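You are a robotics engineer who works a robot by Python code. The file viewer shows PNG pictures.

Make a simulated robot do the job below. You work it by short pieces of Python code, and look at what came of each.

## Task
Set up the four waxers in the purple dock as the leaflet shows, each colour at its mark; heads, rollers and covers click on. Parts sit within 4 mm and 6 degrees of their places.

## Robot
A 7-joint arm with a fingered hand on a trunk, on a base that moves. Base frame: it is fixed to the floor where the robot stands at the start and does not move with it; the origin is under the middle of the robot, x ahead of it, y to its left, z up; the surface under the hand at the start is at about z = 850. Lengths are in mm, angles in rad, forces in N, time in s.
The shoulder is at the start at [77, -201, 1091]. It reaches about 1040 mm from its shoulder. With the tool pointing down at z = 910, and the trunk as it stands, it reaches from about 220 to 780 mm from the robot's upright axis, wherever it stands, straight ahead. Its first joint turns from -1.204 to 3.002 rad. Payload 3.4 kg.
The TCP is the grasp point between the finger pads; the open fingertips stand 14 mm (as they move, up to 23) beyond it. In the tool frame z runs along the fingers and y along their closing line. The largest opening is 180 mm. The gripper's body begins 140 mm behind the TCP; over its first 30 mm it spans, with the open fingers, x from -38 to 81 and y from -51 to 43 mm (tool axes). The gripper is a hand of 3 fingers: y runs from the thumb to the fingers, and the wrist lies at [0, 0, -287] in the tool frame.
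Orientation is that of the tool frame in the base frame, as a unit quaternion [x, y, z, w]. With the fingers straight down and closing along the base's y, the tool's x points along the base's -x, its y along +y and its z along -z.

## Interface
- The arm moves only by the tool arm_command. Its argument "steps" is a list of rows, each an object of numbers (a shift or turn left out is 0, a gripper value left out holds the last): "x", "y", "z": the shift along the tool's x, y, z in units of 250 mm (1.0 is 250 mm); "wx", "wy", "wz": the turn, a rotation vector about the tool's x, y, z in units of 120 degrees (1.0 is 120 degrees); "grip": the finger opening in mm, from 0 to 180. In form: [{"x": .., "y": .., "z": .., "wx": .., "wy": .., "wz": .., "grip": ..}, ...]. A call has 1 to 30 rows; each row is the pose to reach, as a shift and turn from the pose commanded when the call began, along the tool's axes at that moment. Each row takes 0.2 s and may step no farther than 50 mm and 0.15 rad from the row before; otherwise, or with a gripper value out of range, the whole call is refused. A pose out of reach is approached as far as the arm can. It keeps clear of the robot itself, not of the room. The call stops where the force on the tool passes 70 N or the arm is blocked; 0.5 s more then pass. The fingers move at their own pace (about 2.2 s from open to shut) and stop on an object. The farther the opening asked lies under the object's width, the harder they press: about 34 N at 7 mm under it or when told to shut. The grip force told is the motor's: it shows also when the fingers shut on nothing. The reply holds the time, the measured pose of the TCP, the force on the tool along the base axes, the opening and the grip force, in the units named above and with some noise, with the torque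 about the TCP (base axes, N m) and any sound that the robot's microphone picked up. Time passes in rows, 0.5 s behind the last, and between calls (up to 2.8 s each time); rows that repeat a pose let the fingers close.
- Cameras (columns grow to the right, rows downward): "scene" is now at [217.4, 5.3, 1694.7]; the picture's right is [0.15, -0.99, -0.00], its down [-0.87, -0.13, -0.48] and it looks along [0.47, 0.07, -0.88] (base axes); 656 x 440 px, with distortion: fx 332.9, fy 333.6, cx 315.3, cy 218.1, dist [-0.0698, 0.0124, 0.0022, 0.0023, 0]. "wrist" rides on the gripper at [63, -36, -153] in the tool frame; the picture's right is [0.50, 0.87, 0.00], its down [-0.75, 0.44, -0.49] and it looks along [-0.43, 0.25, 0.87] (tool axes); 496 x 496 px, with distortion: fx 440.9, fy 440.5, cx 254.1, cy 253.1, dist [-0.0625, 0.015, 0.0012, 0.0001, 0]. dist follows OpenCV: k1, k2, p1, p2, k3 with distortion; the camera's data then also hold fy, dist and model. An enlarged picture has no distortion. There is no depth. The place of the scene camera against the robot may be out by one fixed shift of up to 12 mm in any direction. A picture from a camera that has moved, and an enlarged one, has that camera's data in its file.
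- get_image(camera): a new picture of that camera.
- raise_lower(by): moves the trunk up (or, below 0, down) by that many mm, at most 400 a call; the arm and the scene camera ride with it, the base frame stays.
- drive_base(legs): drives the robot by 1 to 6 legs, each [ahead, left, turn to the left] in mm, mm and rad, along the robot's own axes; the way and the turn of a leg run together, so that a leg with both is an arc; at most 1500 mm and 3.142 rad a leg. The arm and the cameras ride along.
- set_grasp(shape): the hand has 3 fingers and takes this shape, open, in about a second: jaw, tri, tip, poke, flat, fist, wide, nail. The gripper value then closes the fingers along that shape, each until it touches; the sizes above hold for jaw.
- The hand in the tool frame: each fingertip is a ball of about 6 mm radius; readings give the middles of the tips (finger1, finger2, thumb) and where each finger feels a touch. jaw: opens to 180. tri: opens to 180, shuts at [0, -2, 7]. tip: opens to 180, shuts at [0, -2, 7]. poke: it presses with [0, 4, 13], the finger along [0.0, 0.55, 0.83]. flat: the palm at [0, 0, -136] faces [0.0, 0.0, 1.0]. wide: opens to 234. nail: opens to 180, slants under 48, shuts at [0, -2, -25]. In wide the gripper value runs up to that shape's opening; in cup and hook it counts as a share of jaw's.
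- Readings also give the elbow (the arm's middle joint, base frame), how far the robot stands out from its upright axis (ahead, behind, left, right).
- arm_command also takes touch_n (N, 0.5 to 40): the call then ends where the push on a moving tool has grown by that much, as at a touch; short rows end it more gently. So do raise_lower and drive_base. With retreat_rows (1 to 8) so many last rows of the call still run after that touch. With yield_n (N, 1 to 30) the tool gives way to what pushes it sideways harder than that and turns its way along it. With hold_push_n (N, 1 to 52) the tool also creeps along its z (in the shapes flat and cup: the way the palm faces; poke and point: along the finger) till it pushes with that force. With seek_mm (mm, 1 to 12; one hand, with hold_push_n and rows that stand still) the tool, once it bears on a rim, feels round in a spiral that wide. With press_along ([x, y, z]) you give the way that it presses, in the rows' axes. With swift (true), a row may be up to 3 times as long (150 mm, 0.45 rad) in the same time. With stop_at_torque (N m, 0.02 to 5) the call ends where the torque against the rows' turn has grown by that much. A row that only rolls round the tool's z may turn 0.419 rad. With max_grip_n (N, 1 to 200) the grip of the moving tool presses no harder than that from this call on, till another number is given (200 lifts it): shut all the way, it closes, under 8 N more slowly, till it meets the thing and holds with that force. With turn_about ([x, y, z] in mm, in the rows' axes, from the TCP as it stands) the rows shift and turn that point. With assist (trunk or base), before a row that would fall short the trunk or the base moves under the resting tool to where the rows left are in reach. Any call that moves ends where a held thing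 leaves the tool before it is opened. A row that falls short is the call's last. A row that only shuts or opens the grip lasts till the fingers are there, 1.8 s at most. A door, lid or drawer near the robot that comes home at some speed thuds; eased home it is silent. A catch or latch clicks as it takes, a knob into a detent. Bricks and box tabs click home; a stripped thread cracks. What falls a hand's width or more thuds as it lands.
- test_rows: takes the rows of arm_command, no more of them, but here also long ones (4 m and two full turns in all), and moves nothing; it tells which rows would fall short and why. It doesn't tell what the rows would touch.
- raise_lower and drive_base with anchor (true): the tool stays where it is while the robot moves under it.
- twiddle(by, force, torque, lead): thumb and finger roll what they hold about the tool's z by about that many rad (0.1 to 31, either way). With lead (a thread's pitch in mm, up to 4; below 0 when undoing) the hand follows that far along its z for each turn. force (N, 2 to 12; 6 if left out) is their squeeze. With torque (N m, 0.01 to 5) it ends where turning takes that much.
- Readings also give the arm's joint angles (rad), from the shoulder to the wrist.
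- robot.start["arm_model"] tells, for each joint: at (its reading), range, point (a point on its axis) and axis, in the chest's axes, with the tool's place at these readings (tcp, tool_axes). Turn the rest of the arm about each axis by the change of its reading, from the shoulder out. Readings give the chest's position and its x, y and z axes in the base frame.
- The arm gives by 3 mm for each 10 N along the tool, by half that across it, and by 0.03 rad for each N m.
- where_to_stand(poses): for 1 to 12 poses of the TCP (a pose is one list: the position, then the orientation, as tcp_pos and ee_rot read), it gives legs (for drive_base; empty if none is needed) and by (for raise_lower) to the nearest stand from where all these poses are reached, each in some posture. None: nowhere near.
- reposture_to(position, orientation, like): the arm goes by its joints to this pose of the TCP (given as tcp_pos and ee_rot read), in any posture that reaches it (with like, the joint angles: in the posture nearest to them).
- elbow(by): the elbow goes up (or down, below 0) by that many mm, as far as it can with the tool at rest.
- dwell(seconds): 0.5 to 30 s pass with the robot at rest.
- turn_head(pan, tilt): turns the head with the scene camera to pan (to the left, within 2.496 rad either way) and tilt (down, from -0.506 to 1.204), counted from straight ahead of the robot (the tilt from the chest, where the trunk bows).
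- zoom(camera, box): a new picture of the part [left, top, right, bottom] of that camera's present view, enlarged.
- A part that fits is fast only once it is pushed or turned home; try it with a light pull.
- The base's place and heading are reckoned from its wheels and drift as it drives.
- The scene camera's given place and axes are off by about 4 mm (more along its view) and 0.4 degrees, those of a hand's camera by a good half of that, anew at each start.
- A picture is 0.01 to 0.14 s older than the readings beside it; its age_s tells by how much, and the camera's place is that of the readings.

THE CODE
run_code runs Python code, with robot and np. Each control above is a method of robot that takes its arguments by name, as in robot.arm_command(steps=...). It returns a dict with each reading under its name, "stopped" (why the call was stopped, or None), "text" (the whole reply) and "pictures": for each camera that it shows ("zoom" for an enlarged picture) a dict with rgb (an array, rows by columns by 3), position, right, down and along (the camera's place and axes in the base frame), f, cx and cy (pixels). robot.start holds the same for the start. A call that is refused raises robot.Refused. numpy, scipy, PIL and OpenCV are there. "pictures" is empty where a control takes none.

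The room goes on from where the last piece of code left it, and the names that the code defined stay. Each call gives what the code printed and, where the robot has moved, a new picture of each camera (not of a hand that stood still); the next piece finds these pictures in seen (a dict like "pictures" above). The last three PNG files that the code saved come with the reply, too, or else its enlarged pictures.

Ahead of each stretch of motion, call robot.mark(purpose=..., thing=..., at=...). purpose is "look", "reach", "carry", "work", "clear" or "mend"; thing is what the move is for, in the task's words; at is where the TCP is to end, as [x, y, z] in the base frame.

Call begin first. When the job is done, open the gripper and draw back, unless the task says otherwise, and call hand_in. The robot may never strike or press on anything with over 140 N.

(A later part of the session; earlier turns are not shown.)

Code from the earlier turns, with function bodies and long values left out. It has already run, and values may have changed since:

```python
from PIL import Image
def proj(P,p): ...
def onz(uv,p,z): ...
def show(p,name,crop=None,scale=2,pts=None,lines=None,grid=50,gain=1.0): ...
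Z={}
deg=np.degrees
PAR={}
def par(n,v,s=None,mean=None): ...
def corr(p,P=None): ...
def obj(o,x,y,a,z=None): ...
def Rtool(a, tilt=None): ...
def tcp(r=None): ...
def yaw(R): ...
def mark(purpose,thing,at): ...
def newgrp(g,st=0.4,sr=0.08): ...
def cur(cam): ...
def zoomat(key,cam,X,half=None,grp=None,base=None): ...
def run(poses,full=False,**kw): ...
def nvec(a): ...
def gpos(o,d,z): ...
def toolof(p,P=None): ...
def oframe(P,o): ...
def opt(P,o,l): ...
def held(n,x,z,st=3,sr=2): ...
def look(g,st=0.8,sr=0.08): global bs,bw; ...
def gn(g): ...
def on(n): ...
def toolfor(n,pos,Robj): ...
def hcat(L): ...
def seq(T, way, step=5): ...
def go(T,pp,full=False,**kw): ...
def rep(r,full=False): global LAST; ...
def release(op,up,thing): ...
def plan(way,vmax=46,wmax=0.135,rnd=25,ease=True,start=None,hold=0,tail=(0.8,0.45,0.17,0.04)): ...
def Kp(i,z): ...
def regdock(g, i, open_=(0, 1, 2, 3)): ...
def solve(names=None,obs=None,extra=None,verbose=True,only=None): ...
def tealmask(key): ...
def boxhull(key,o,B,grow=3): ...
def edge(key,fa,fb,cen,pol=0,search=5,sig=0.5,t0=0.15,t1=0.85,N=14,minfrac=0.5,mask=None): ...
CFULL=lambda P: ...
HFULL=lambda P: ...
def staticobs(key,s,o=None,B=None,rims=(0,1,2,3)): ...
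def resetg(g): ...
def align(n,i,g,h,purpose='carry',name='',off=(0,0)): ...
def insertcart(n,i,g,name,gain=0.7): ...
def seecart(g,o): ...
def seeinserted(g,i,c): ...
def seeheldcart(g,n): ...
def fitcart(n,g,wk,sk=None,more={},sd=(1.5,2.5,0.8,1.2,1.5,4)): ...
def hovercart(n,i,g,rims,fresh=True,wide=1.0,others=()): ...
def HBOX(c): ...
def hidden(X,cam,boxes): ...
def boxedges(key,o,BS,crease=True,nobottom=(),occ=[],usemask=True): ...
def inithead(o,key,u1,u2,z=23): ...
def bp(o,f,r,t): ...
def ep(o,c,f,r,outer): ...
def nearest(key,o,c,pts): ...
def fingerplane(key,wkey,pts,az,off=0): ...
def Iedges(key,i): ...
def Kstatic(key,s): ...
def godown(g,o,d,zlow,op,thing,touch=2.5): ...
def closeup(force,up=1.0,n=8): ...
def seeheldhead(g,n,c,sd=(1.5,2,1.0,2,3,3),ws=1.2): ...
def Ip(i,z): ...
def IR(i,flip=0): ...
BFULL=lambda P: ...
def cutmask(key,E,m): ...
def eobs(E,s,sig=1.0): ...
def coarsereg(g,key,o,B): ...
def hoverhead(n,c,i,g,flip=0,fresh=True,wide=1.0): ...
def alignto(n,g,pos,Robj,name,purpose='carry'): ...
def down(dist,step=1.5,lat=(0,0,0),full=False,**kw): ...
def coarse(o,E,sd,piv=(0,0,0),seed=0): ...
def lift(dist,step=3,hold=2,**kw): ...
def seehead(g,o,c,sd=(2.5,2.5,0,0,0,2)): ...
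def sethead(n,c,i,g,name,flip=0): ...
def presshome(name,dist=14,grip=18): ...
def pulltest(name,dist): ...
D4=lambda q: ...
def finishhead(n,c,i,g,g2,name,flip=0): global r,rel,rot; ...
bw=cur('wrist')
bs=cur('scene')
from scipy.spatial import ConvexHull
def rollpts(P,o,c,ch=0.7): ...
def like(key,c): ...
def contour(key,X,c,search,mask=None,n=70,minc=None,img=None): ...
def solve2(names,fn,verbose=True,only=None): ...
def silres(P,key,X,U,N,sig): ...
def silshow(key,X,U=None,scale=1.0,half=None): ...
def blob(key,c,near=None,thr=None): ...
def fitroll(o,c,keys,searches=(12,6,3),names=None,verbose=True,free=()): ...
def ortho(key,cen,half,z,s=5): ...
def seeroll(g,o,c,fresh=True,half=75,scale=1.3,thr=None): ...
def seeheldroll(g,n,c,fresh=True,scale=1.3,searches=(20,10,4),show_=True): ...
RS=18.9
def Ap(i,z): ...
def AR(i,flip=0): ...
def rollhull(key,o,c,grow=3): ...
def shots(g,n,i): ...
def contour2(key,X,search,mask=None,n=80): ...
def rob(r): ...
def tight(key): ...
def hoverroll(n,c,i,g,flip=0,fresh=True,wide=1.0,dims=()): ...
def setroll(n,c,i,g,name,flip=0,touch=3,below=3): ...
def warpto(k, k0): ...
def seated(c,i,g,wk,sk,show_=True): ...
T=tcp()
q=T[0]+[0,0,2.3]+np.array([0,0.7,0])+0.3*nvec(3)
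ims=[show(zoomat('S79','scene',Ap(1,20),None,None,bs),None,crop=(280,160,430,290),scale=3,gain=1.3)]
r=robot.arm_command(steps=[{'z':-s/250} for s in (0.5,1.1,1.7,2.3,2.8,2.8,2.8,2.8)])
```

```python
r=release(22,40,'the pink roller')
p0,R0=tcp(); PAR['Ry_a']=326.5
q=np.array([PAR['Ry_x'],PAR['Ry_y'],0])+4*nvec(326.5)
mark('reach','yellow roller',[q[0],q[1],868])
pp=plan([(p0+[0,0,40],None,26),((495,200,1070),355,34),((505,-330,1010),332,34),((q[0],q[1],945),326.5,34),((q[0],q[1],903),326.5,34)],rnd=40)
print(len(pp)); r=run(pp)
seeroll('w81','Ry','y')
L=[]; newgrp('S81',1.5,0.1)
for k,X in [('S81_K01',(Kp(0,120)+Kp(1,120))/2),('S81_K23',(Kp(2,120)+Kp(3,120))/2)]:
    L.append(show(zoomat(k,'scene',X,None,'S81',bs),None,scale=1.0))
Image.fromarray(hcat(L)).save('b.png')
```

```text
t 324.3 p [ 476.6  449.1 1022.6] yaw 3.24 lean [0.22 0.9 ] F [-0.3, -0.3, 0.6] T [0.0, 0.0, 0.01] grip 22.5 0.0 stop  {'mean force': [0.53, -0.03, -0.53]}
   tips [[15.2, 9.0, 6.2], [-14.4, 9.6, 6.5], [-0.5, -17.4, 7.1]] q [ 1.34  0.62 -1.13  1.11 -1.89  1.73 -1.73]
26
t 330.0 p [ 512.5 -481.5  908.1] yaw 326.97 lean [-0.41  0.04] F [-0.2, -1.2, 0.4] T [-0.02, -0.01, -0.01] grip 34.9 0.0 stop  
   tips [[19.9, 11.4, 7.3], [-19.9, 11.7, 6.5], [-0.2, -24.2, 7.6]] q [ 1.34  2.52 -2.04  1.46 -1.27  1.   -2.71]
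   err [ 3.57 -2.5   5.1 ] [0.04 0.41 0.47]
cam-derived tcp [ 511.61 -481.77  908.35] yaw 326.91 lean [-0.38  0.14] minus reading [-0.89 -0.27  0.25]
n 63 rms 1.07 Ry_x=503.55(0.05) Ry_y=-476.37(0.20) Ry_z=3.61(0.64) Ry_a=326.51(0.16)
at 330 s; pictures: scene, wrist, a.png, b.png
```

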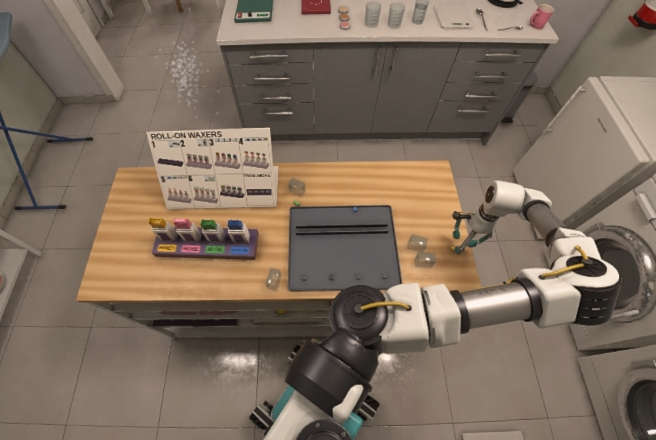

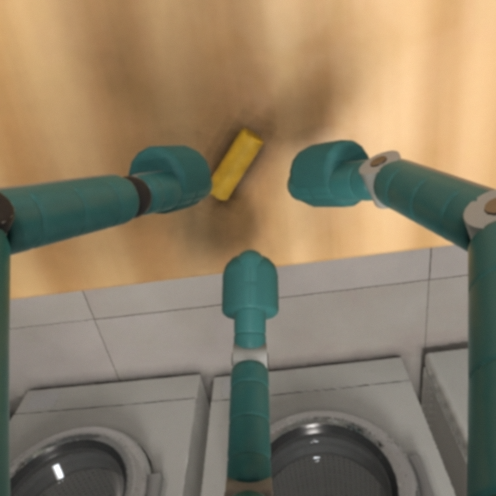

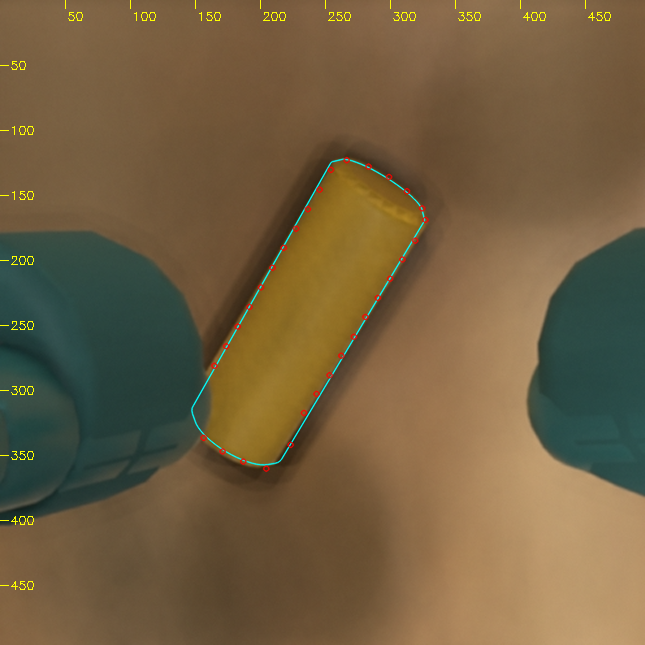

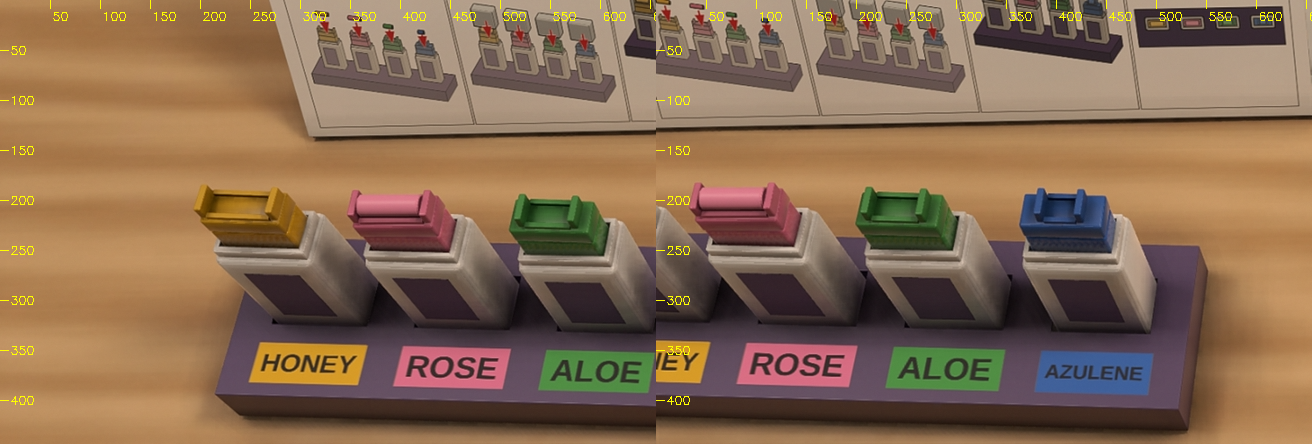

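```python
def toz(o,g,z):
    c=corr(Z[g])['position']; p=oframe(PAR,o)[0]; q=c+(p-c)*(PAR['zt']+z-c[2])/(p[2]-c[2]); PAR[o+'_x'],PAR[o+'_y'],PAR[o+'_z']=q[0],q[1],z; print(q)
toz('Ry','w81',6)
r=godown('w81','Ry',3.5,862,34,'yellow roller')
if r['stopped']:
    r=closeup(5,up=3.7,n=7)
    held('Q2',-5,-10,4,4); seeheldroll('w82','Q2','y',searches=(14,8,4))
```

```text
[ 503.72 -475.59  858.03]
t 333.5 p [ 506.  -478.   863.2] yaw 326.56 lean [ 0.16 -0.3 ] F [-0.1, -0.4, 0.5] T [0.02, -0.05, -0.02] grip 35.4 0.0 stop stopped in row 14: the force on the tool changed by as much as was asked; the commanded pose now lies on the r {'touch': [[20.8, 9.9, 13.6], None, [1.4, -24.1, 14.4]]}
   tips [[19.9, 11.4, 7.3], [-19.9, 11.7, 6.5], [-0.2, -24.2, 7.6]] q [ 1.4   2.5  -2.14  1.45 -1.31  0.93 -2.68]
   err [-1.53 -0.74  1.45]
t 336.2 p [ 508.  -476.2  867.6] yaw 326.56 lean [ 0.16 -0.3 ] F [-0.2, 0.6, 1.6] T [-0.01, 0.01, -0.01] grip 9.4 4.9 stop  {'mean force': [0.09, 0.07, 0.7], 'touch': [[2.4, 0.8, 8.8], None, [0.3, -10.8, 8.7]]}
   tips [[4.2, 4.3, 7.1], [-4.7, 4.0, 7.0], [-0.2, -14.1, 7.2]] q [ 1.39  2.5  -2.13  1.45 -1.3   0.93 -2.68]
cam-derived tcp [ 507.73 -475.47  867.92] yaw 326.43 lean [ 0.15 -0.02] minus reading [-0.27  0.73  0.32]
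n 26 rms 0.66 Q2_x=-5.93(0.14) Q2_y=0.25(0.20) Q2_z=-12.13(0.62) Q2_a=-0.28(0.75) Q2_rx=-0.77(1.59)
centre [ 502.96 -471.99  855.77]
at 336 s; pictures: scene, wrist, a.png
```

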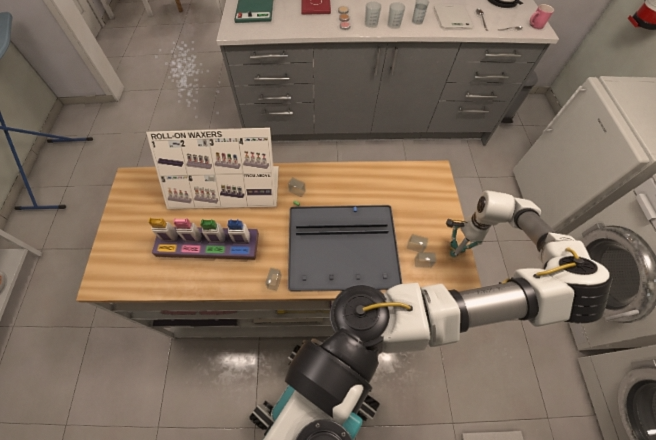

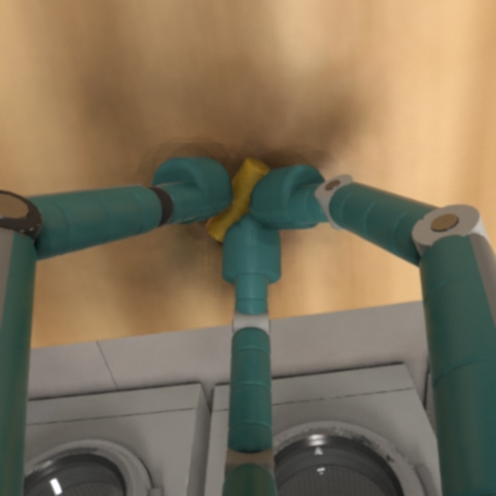

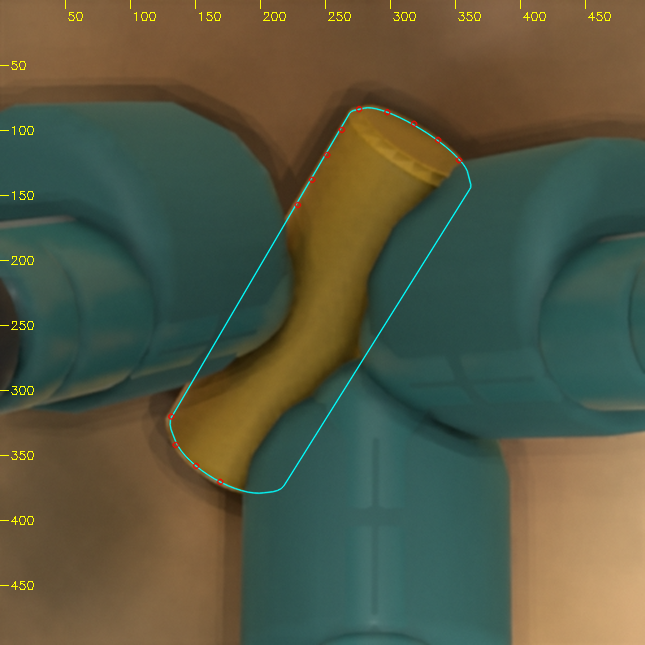

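```python
mark('carry','yellow roller',Ap(0,RS+11))
T=tcp(); r=go(T,seq(T,[(T[0]+[0,0,4],None,2),(T[0]+[0,0,12],None,4)]))
seeheldroll('w83','Q2','y',searches=(10,6,4),show_=False)
A_=Z['w82_G']['rgb']; B_=warpto('w83_G','w82_G')
Image.fromarray(hcat([show({'rgb':x},None,crop=(80,50,320,330),scale=2.5,gain=1.6) for x in (A_,B_)])).save('a.png')
```

```text
t 337.4 p [ 506.9 -476.7  880. ] yaw 326.46 lean [ 0.16 -0.3 ] F [0.8, 0.1, -0.1] T [-0.06, -0.02, -0.02] grip 9.3 5.1 stop  {'touch': [None, None, [-1.0, -10.4, 7.8]]}
   tips [[4.2, 4.3, 7.1], [-4.7, 4.0, 7.0], [-0.2, -14.1, 7.2]] q [ 1.37  2.51 -2.1   1.47 -1.3   0.94 -2.68]
   err [-1.1 -0.5  0.4]
cam-derived tcp [ 506.77 -477.31  878.23] yaw 326.45 lean [ 0.08 -0.11] minus reading [-0.13 -0.61 -1.77]
n 27 rms 0.59 Q2_x=-5.91(0.15) Q2_y=0.28(0.19) Q2_z=-12.20(0.59) Q2_a=-0.29(0.59) Q2_rx=-0.85(1.81)
centre [ 502.01 -473.83  866.02]
at 337 s; pictures: scene, wrist, a.png
```

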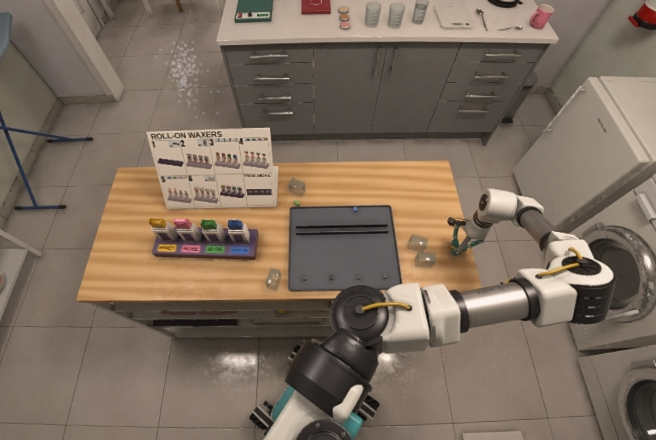

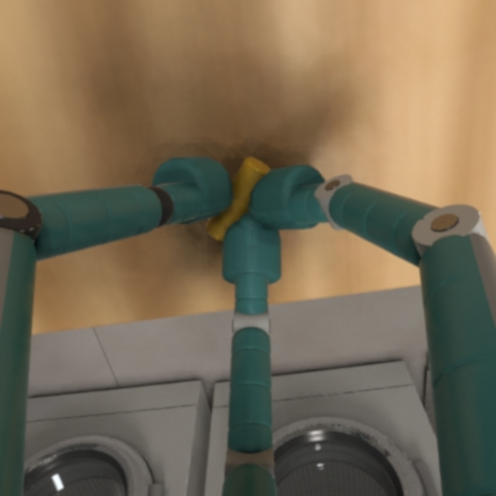

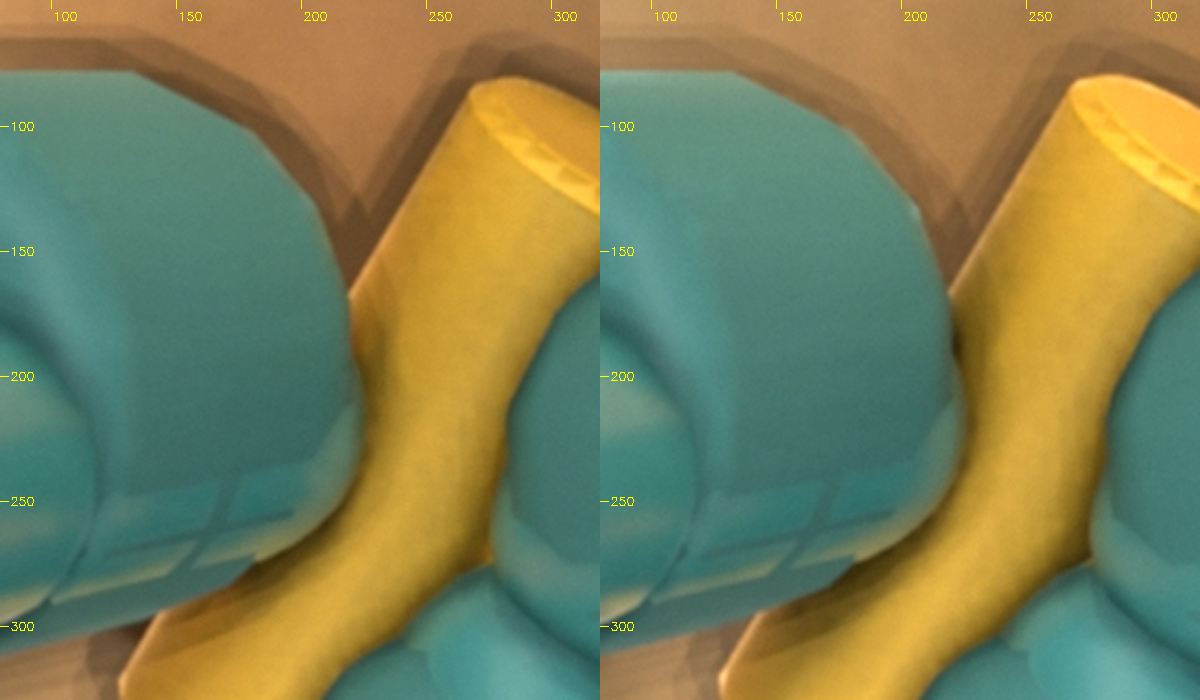

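```python
PAR['Q2_rx']=-0.5; PAR['Q2_z']=-11.8; OFF=np.array([2.3,-1.7,-0.6])
a,Ra=toolfor('Q2',Ap(0,RS+18),AR(0,1)); a=a-OFF; print(a,yaw(Ra))
p0,R0=tcp(); mark('carry','yellow roller',a-[0,0,18])
pp=plan([(p0+[0,10,85],None),((505,-200,1050),340),((490,200,1078),358),(a+[0,-45,32],Ra),(a,Ra)],rnd=40)
print(len(pp)); r=run(pp)
rel,rot=hoverroll('Q2','y',0,'w84',1,wide=1.3)
```

```text
[ 474.48  532.2  1039.98] 2.278843727857453
28
t 342.1 p [ 486.   300.7 1076.8] yaw 359.35 lean [-0.16  0.16] F [-0.1, -0.6, 0.7] T [0.17, 0.02, 0.0] grip 0.0 0.0 stop stopped in row 22: the held thing left the tool; the commanded pose is now the measured one {'heard': 'thud'}
   tips [[5.8, 2.2, 8.4], [-5.2, 1.5, 7.9], [0.3, -8.1, 8.4]] q [ 1.26  0.97 -1.02  1.55 -1.76  1.85 -1.57]
   err [  11.52 -231.5    36.82] [-0.34  0.16 -2.93]
cam-derived tcp [ 488.2   305.04 1073.93] yaw 359.32 lean [-0.54 -0.24] minus reading [ 2.2   4.34 -2.87]
n 86 rms 0.82 bad [(0, 'Sw84', 3.6), (1, 'Sw84', 3.4)]
Q2_x=-5.91(1.50) Q2_y=0.28(1.50) Q2_z=-11.80(1.50) Q2_a=-0.29(1.50) Q2_rx=-0.50(1.50) A0_x=470.81(0.17) A0_y=530.72(0.19) A0_z=138.66(0.10) A0_a=182.05(0.34)
score 0.2 g [3.21, -0.89, -0.49, 0.01, -0.0, 0.0] 
rel to seat: pos [ -6.49 226.62  52.1 ] rot [ 0.74  0.   -3.02]
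at 342 s; pictures: scene, wrist, a.png
```

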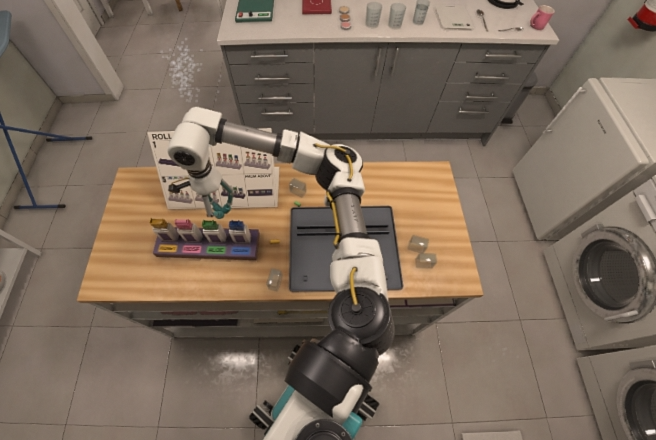

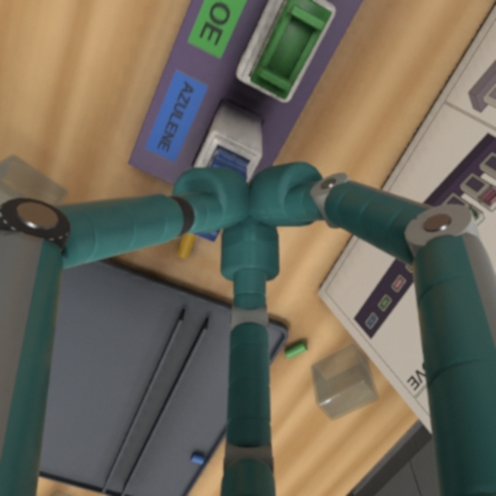

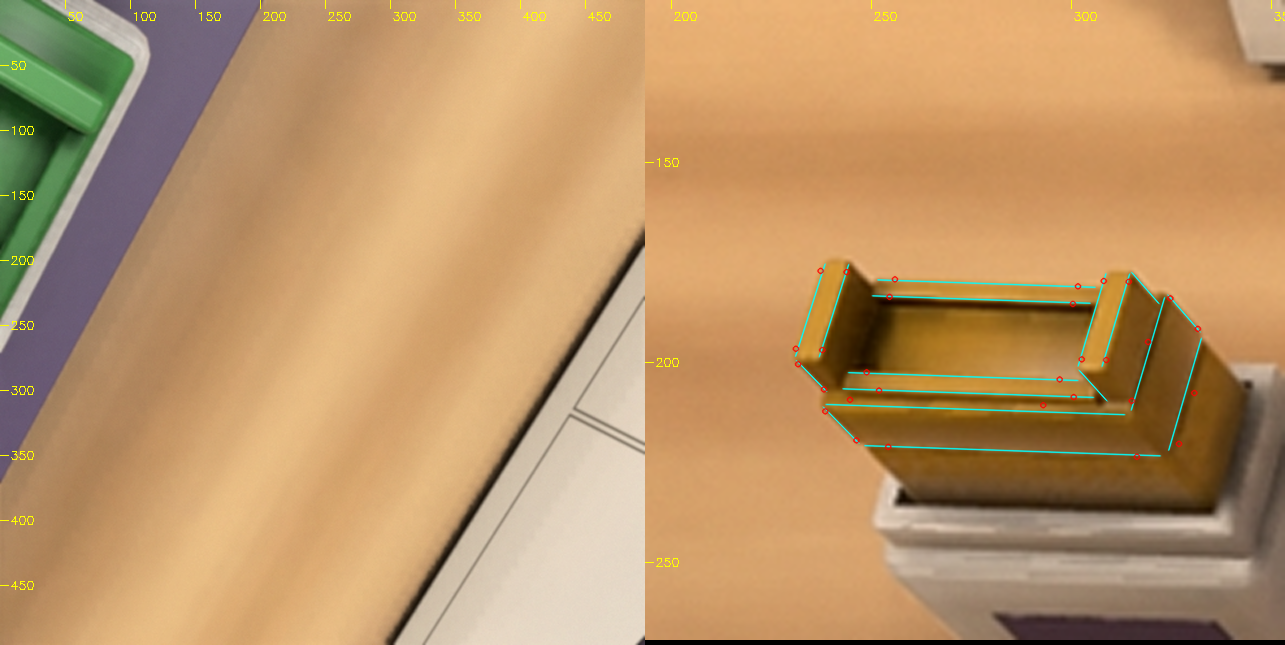

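```python
bs=cur('scene'); X=onz([[275,242]],corr(bs),858)[0]; print(X)
newgrp('S85',1.5,0.1); z=zoomat('S85_ry','scene',X,None,'S85',bs)
look('w85'); zoomat('w85_R','wrist',X,50,'w85',bw)
zoomat('w85_rg','wrist',opt(PAR,'Rg',[0,0,0]),45,'w85',bw); zoomat('w85_rb','wrist',opt(PAR,'Rb',[0,0,0]),41,'w85',bw); zoomat('w85_c1','wrist',(715,100,875),50,'w85',bw); zoomat('w85_c2','wrist',(353,140,875),50,'w85',bw)
Image.fromarray(hcat([show(z,None,scale=1.2),show(Z['w85_R'],None,scale=1)])).save('a.png')
Image.fromarray(hcat([show(Z[k],None,scale=1) for k in ('w85_rg','w85_c1','w85_c2')])).save('b.png')
for k in ('S85_ry','w85_R'):
    B=onz(blob(k,'y'),corr(Z[k]),858)[:,:2]; m=B.mean(0); w,V=np.linalg.eigh(np.cov(B.T)); print(k,m,'axis',deg(np.arctan2(V[1,1],V[0,1]))%180,np.sqrt(12*w))
```

```text
[492.14 163.06 858.  ]
cam-derived tcp [ 486.09  303.74 1074.6 ] yaw 359.30 lean [-0.43 -0.23] minus reading [ 0.09  3.04 -2.2 ]
S85_ry [493.86 163.81] axis 96.84451248179177 [13.96 34.24]
w85_R [492.31 159.16] axis 95.18136365663456 [12.14 26.5 ]
at 342 s; pictures: a.png, b.png
```

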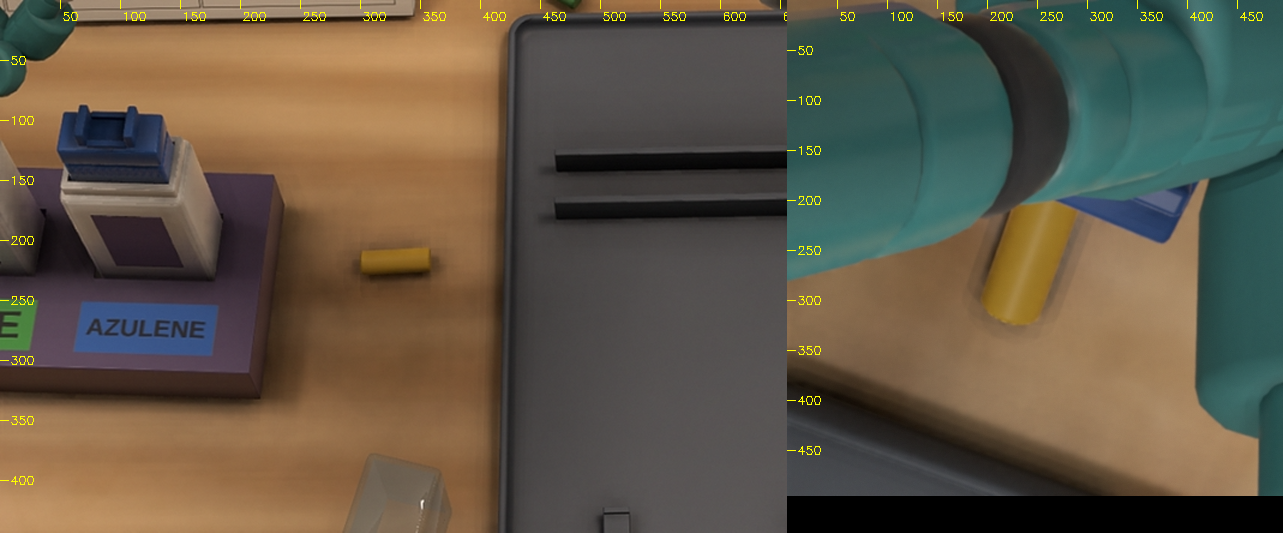

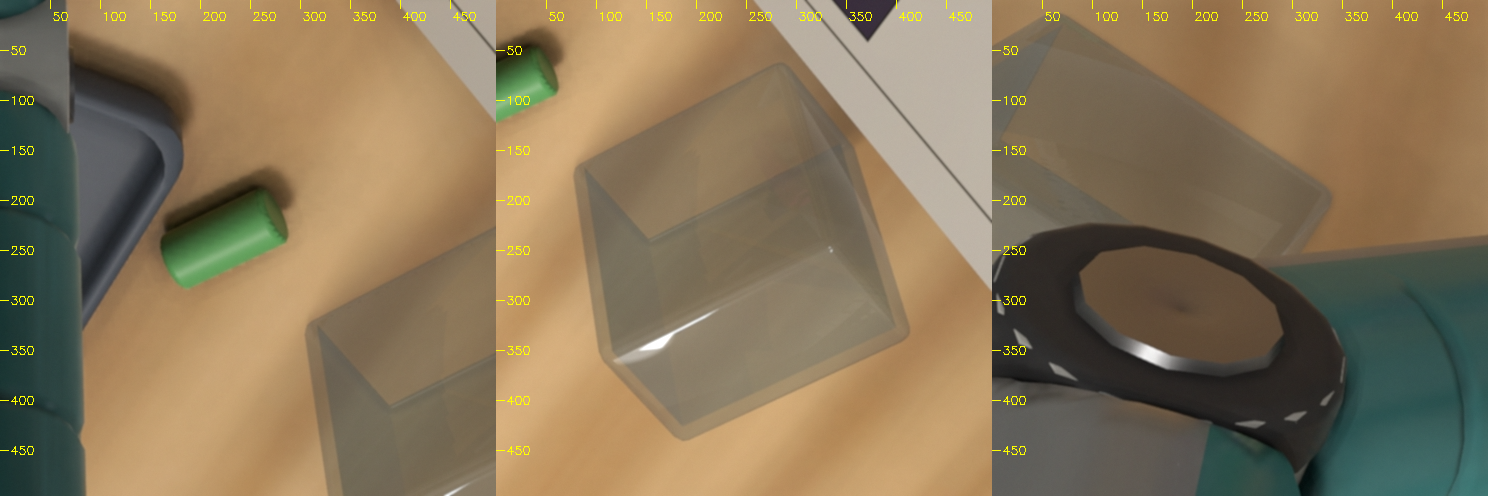

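```python
obj('Ry',493.8,163.5,366,6); p0,R0=tcp()
q=np.array([PAR['Ry_x'],PAR['Ry_y'],0])+4*nvec(366)
mark('mend','yellow roller that fell',[q[0],q[1],866])
pp=plan([((q[0]-2,q[1]+15,1055),364,34),((q[0],q[1]-2,960),366,34),((q[0],q[1],905),366,34)],rnd=40)
print(len(pp)); r=run(pp)
seeroll('w86','Ry','y'); toz('Ry','w86',6)
z=zoomat('tmp','scene',tcp()[0]+[0,30,70],70,None,bs); show(z,'b.png',scale=1.3)
```

```text
10
t 345.6 p [497.4 165.  903.8] yaw 5.84 lean [ 0.03 -0.65] F [0.4, -0.2, 0.2] T [-0.02, -0.01, -0.02] grip 33.1 0.1 stop  
   tips [[20.4, 10.8, 6.7], [-19.5, 10.9, 7.1], [0.1, -24.6, 7.7]] q [ 0.87  1.32 -1.09  1.79 -1.78  1.42 -1.74]
   err [-0.38  1.08 -1.2 ] [-0.65 -0.03 -0.16]
cam-derived tcp [497.54 163.45 904.89] yaw 5.79 lean [-0.13 -0.46] minus reading [ 0.14 -1.55  1.09]
n 69 rms 1.19 Ry_x=493.15(0.11) Ry_y=164.70(0.16) Ry_z=4.74(0.55) Ry_a=366.20(0.14)
[492.92 165.07 858.03]
at 346 s; pictures: scene, wrist, a.png, b.png
```

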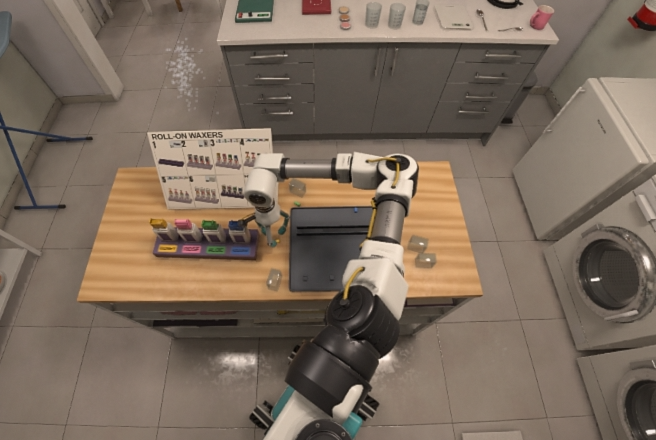

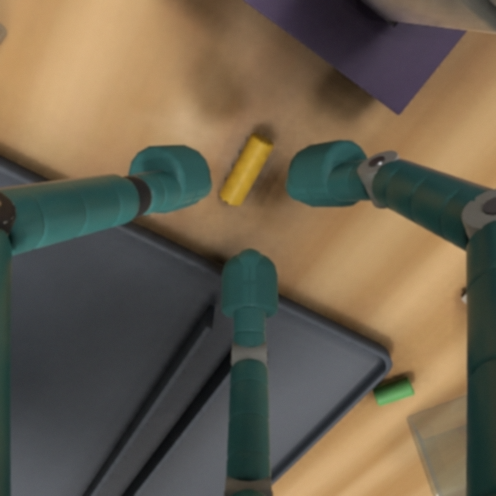

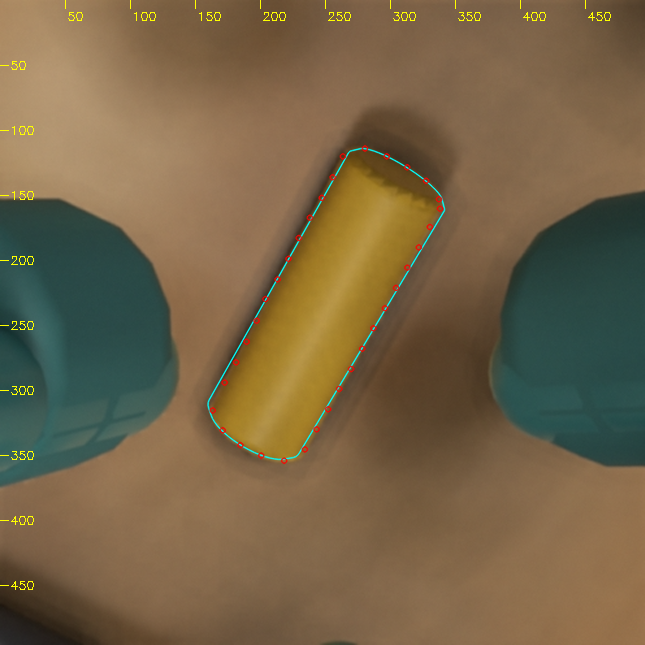

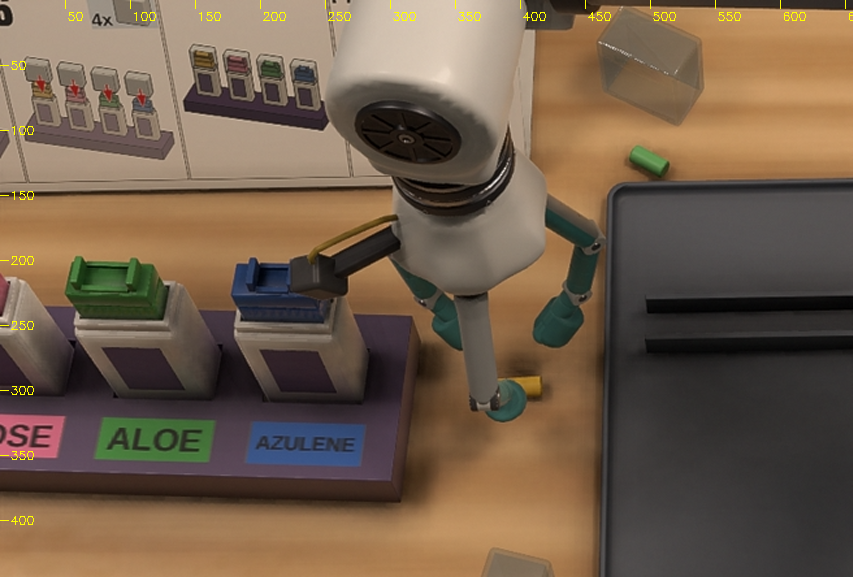

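```python
def godown2(g,o,q,a,op,thing,purpose='reach',touch=2.5,R=None):
    T=toolof(Z[g]); Rn=Rtool(a) if R is None else R; mark(purpose,thing,q+[0,0,3])
    pp=seq(T,[(np.r_[q[:2],T[0][2]-14],Rn,5,op),(q+[0,0,7],Rn,5,op),(q,Rn,2,op)])
    return go(T,pp,touch_n=touch)
r=godown2('w86','Ry',gpos('Ry',3.5,862),PAR['Ry_a'],34,'yellow roller that fell','mend')
if r['stopped']:
    r=closeup(7,up=1.5,n=7)
    held('Q3',-5,-8.5,4,4); seeheldroll('w87','Q3','y',searches=(14,8,4))
```

```text
t 348.6 p [495.7 165.7 864.5] yaw 6.16 lean [-0.25  0.07] F [-0.3, -0.6, 0.4] T [-0.01, 0.04, -0.01] grip 33.6 0.1 stop stopped in row 12: the force on the tool changed by as much as was asked; the commanded pose now lies on the r {'touch': [None, None, [0.3, -26.5, 15.2]]}
   tips [[20.4, 10.8, 6.7], [-20.2, 11.4, 6.4], [0.1, -24.6, 7.7]] q [ 0.82  1.29 -1.11  1.75 -1.82  1.33 -1.76]
   err [-0.56 -1.3   3.59]
t 350.5 p [496.1 165.7 865.4] yaw 6.16 lean [-0.16 -0.01] F [-0.4, -1.1, 0.5] T [0.02, -0.02, 0.02] grip 8.5 7.5 stop  {'mean force': [0.11, 0.0, 0.66], 'touch': [[4.0, 1.3, 7.3], [-4.7, 1.3, 7.4], [0.2, -11.5, 9.5]]}
   tips [[4.4, 4.1, 6.6], [-5.6, 4.7, 6.7], [-0.4, -16.4, 8.3]] q [ 0.82  1.29 -1.11  1.75 -1.82  1.34 -1.75]
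cam-derived tcp [496.28 165.47 865.5 ] yaw 6.37 lean [-0.37  0.02] minus reading [ 0.18 -0.23  0.1 ]
n 28 rms 0.68 Q3_x=-6.56(0.11) Q3_y=-0.48(0.20) Q3_z=-9.37(0.58) Q3_a=-1.24(0.35) Q3_rx=-0.44(1.46)
centre [489.75 164.27 856.17]
at 350 s; pictures: scene, wrist, a.png
```

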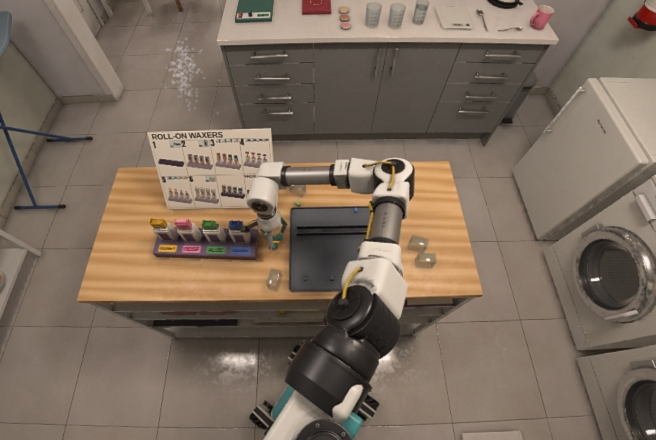

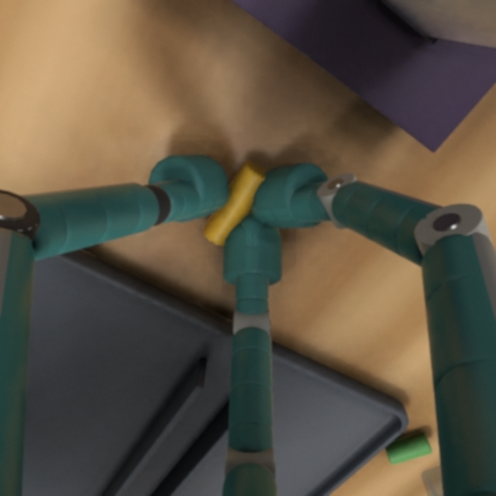

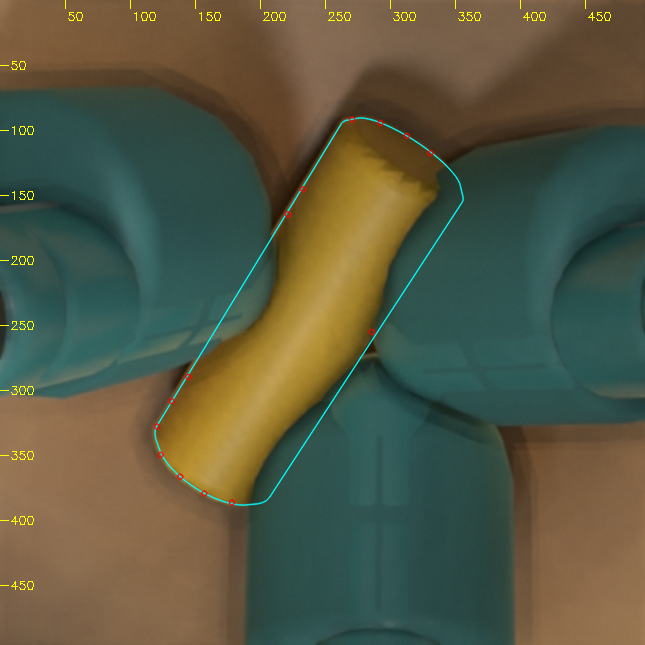

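```python
PAR['Q3_z']=-8.8
a,Ra=toolfor('Q3',Ap(0,RS+18),AR(0,1)); a=a-OFF; print(a,yaw(Ra))
p0,R0=tcp(); mark('carry','yellow roller',a-[0,0,18])
pp=seq((p0,R0),[(p0+[0,0,4],None,2)]); 
pp+=plan([(p0+[0,0,150],None),(p0+[-3,45,200],None),(a+[0,-45,28],Ra),(a,Ra)],rnd=40,vmax=36,start=(pp[-1][0],R0))
print(len(pp)); r=run(pp)
if not r['stopped']: rel,rot=hoverroll('Q3','y',0,'w88',1,wide=1.3)
```

```text
[ 475.04  533.21 1037.  ] 3.2914560342013788
21
t 355.1 p [ 472.2  533.8 1038. ] yaw 3.65 lean [0.06 0.57] F [0.0, -0.5, 0.0] T [0.01, 0.0, 0.02] grip 9.7 7.1 stop  {'touch': [[2.7, 2.1, 7.4], [-1.9, 2.3, 7.5], [-0.1, -11.2, 8.3]]}
   tips [[4.4, 4.1, 6.6], [-4.6, 3.9, 6.9], [-0.2, -14.8, 6.7]] q [ 1.45  0.35 -1.15  0.65 -1.95  1.68 -1.91]
   err [-2.84  0.59  1.  ] [ 0.13 -0.09  0.36]
cam-derived tcp [ 472.97  533.93 1038.81] yaw 3.74 lean [-0.02  0.65] minus reading [0.77 0.13 0.81]
n 108 rms 0.9 bad [(36, 'Sw88', 3.3)]
Q3_x=-6.40(0.11) Q3_y=0.49(0.12) Q3_z=-8.15(0.32) Q3_a=0.51(0.37) Q3_rx=0.99(0.94) A0_x=470.39(0.13) A0_y=530.54(0.14) A0_z=138.76(0.09) A0_a=181.74(0.25)
score 0.88 g [2.7, -1.96, -1.65, -0.03, 0.06, -0.03] 
rel to seat: pos [ 1.29 -1.53 19.31] rot [-1.61  0.    2.48]
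at 355 s; pictures: scene, wrist, a.png
```

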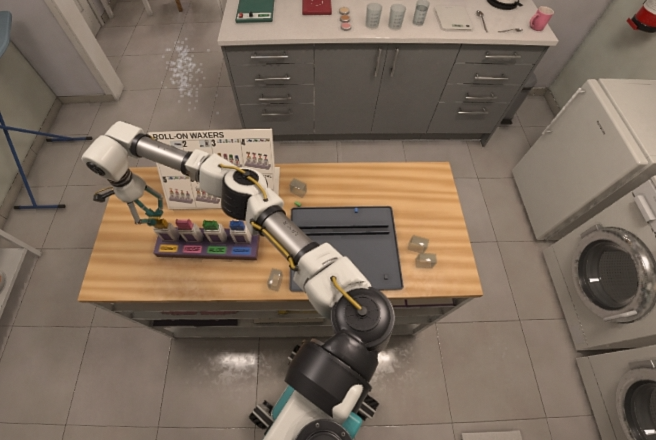

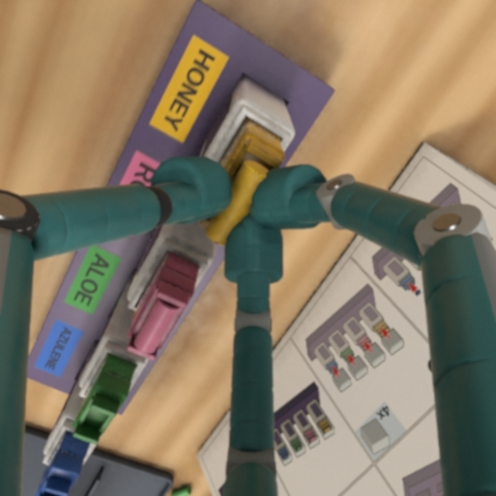

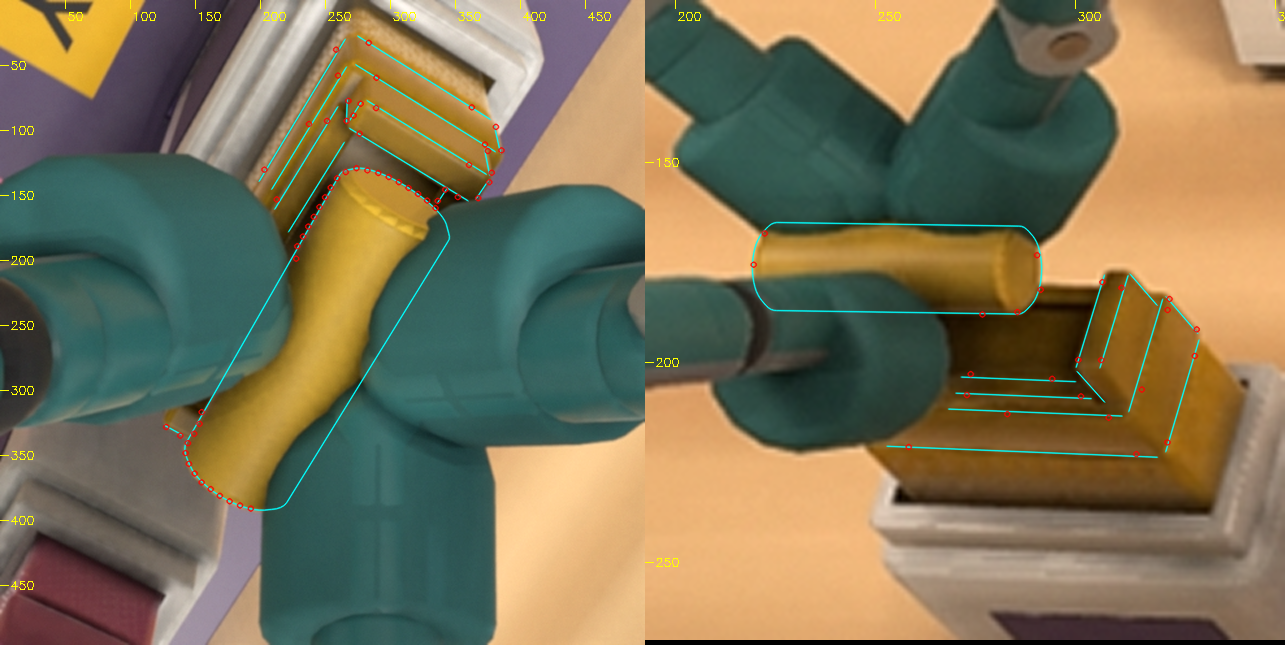

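```python
PAR['Q3_rx']=0.3
r=alignto('Q3','w88',Ap(0,RS+11.5),AR(0,1),'yellow roller')
rel,rot=hoverroll('Q3','y',0,'w89',1)
```

```text
t 357.2 p [ 475.2  531.  1030.4] yaw 1.30 lean [ 0.41 -0.4 ] F [-0.4, 0.1, 0.0] T [-0.01, 0.01, -0.02] grip 9.7 6.6 stop  {'touch': [[2.8, 2.4, 8.4], [-1.9, 1.7, 8.2], [0.4, -11.5, 8.1]]}
   tips [[4.4, 4.1, 6.6], [-4.6, 3.9, 6.9], [-0.2, -14.8, 6.7]] q [ 1.44  0.34 -1.16  0.63 -1.96  1.68 -1.87]
   err [ 1.68 -1.16  0.2 ]
cam-derived tcp [ 473.81  532.18 1029.71] yaw 1.29 lean [ 0.19 -0.36] minus reading [-1.39  1.18 -0.69]
n 110 rms 0.89 bad [(42, 'Sw89', 3.8)]
Q3_x=-6.44(0.13) Q3_y=0.56(0.11) Q3_z=-7.99(0.31) Q3_a=0.58(0.50) Q3_rx=1.09(0.94) A0_x=470.47(0.13) A0_y=530.58(0.14) A0_z=138.86(0.09) A0_a=181.77(0.15)
score 0.88 g [3.31, -2.66, -0.99, -0.03, 0.02, 0.01] 
rel to seat: pos [-0.14  0.78 10.95] rot [-0.7   0.    0.11]
at 357 s; pictures: scene, wrist, a.png
```

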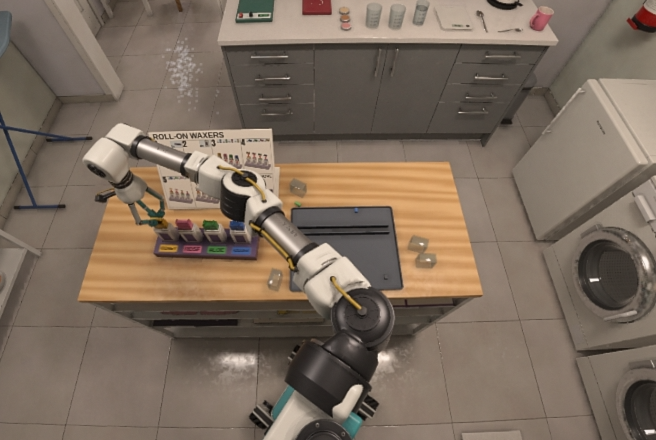

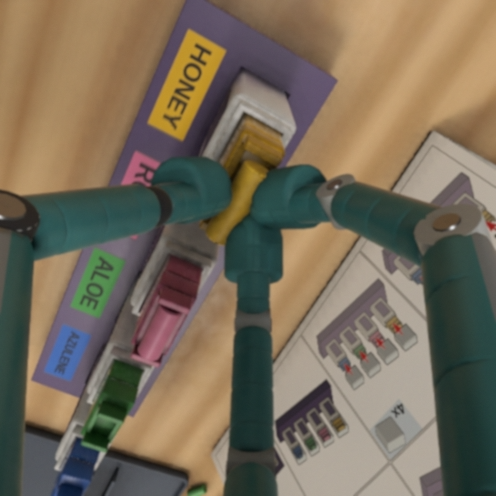

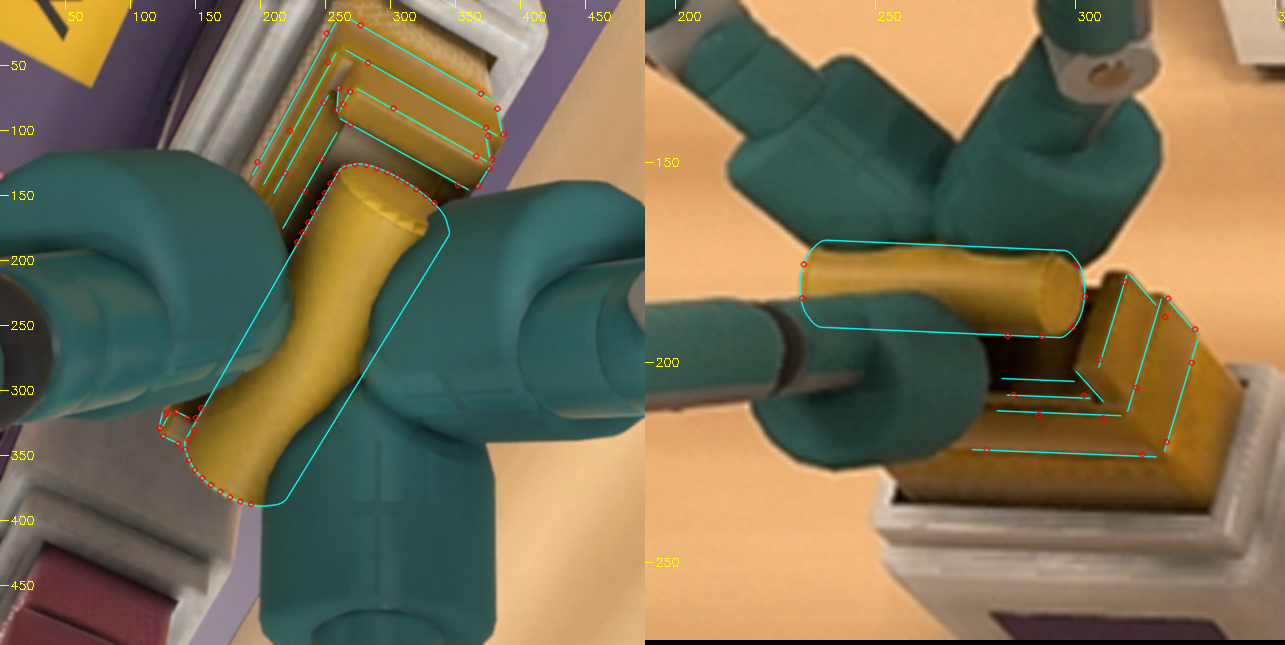

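```python
def insertroll(n,c,i,g,name,flip=0,force=9):
    T=toolof(Z[g]); p,R=oframe(PAR,n+'@'+g); h=(p-Ap(i,RS))[2]; d=Ap(i,RS+h)-p
    mark('carry',name+' between the ears',T[0]+d-[0,0,h])
    r=go(T,seq(T,[(T[0]+d-[0,0,0.3],None,0.6),(T[0]+d-[0,0,h-3.2],None,1.5)]),touch_n=2.5)
    if r['stopped']: return r
    mark('work','click the '+name,tcp()[0]-[0,0,3])
    return down(11,step=1.2,touch_n=force)
r=insertroll('Q3','y',0,'w89','yellow roller',1)
def peek(g,i,crop=None):
    look(g); z=zoomat('S'+g[1:],'scene',Ap(i,20),None,None,bs); u,v=proj(Ap(i,18),corr(z))[0]; zoomat(g+'_G','wrist',Ap(i,19),60,g,bw)
    Image.fromarray(hcat([show(z,None,crop=(u-75,v-65,u+75,v+65),scale=4,gain=1.3),show(Z[g+'_G'],None,scale=1.05,gain=1.3)])).save('a.png')
peek('w90',0)
```

```text
t 358.9 p [ 473.2  533.  1022.4] yaw 1.30 lean [ 0.33 -0.48] F [0.3, 0.7, 0.0] T [0.0, 0.01, -0.01] grip 9.7 6.9 stop  {'touch': [[2.1, 2.1, 6.9], [-2.0, 1.8, 7.5], [0.5, -11.6, 8.1]]}
   tips [[4.4, 4.1, 6.6], [-4.6, 3.9, 6.9], [-0.2, -14.8, 6.7]] q [ 1.44  0.34 -1.16  0.62 -1.96  1.67 -1.87]
   err [-1.83  1.22 -0.25]
t 361.2 p [ 472.9  530.9 1019. ] yaw 1.30 lean [ 0.33 -0.48] F [0.7, 0.1, 1.5] T [-0.01, -0.02, 0.03] grip 10.5 7.0 stop stopped in row 9: the force on the tool changed by as much as was asked; the commanded pose now lies on the ro {'touch': [None, [-2.3, 1.6, 8.0], [0.3, -11.2, 8.4]]}
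   tips [[4.4, 4.1, 6.6], [-4.6, 3.9, 6.9], [-0.2, -14.8, 6.7]] q [ 1.43  0.33 -1.16  0.62 -1.96  1.66 -1.88]
   err [-0.3 -2.1  7.6]
cam-derived tcp [ 473.47  532.51 1018.67] yaw 1.31 lean [ 0.2  -0.31] minus reading [ 0.57  1.61 -0.33]
at 361 s; pictures: scene, wrist, a.png
```

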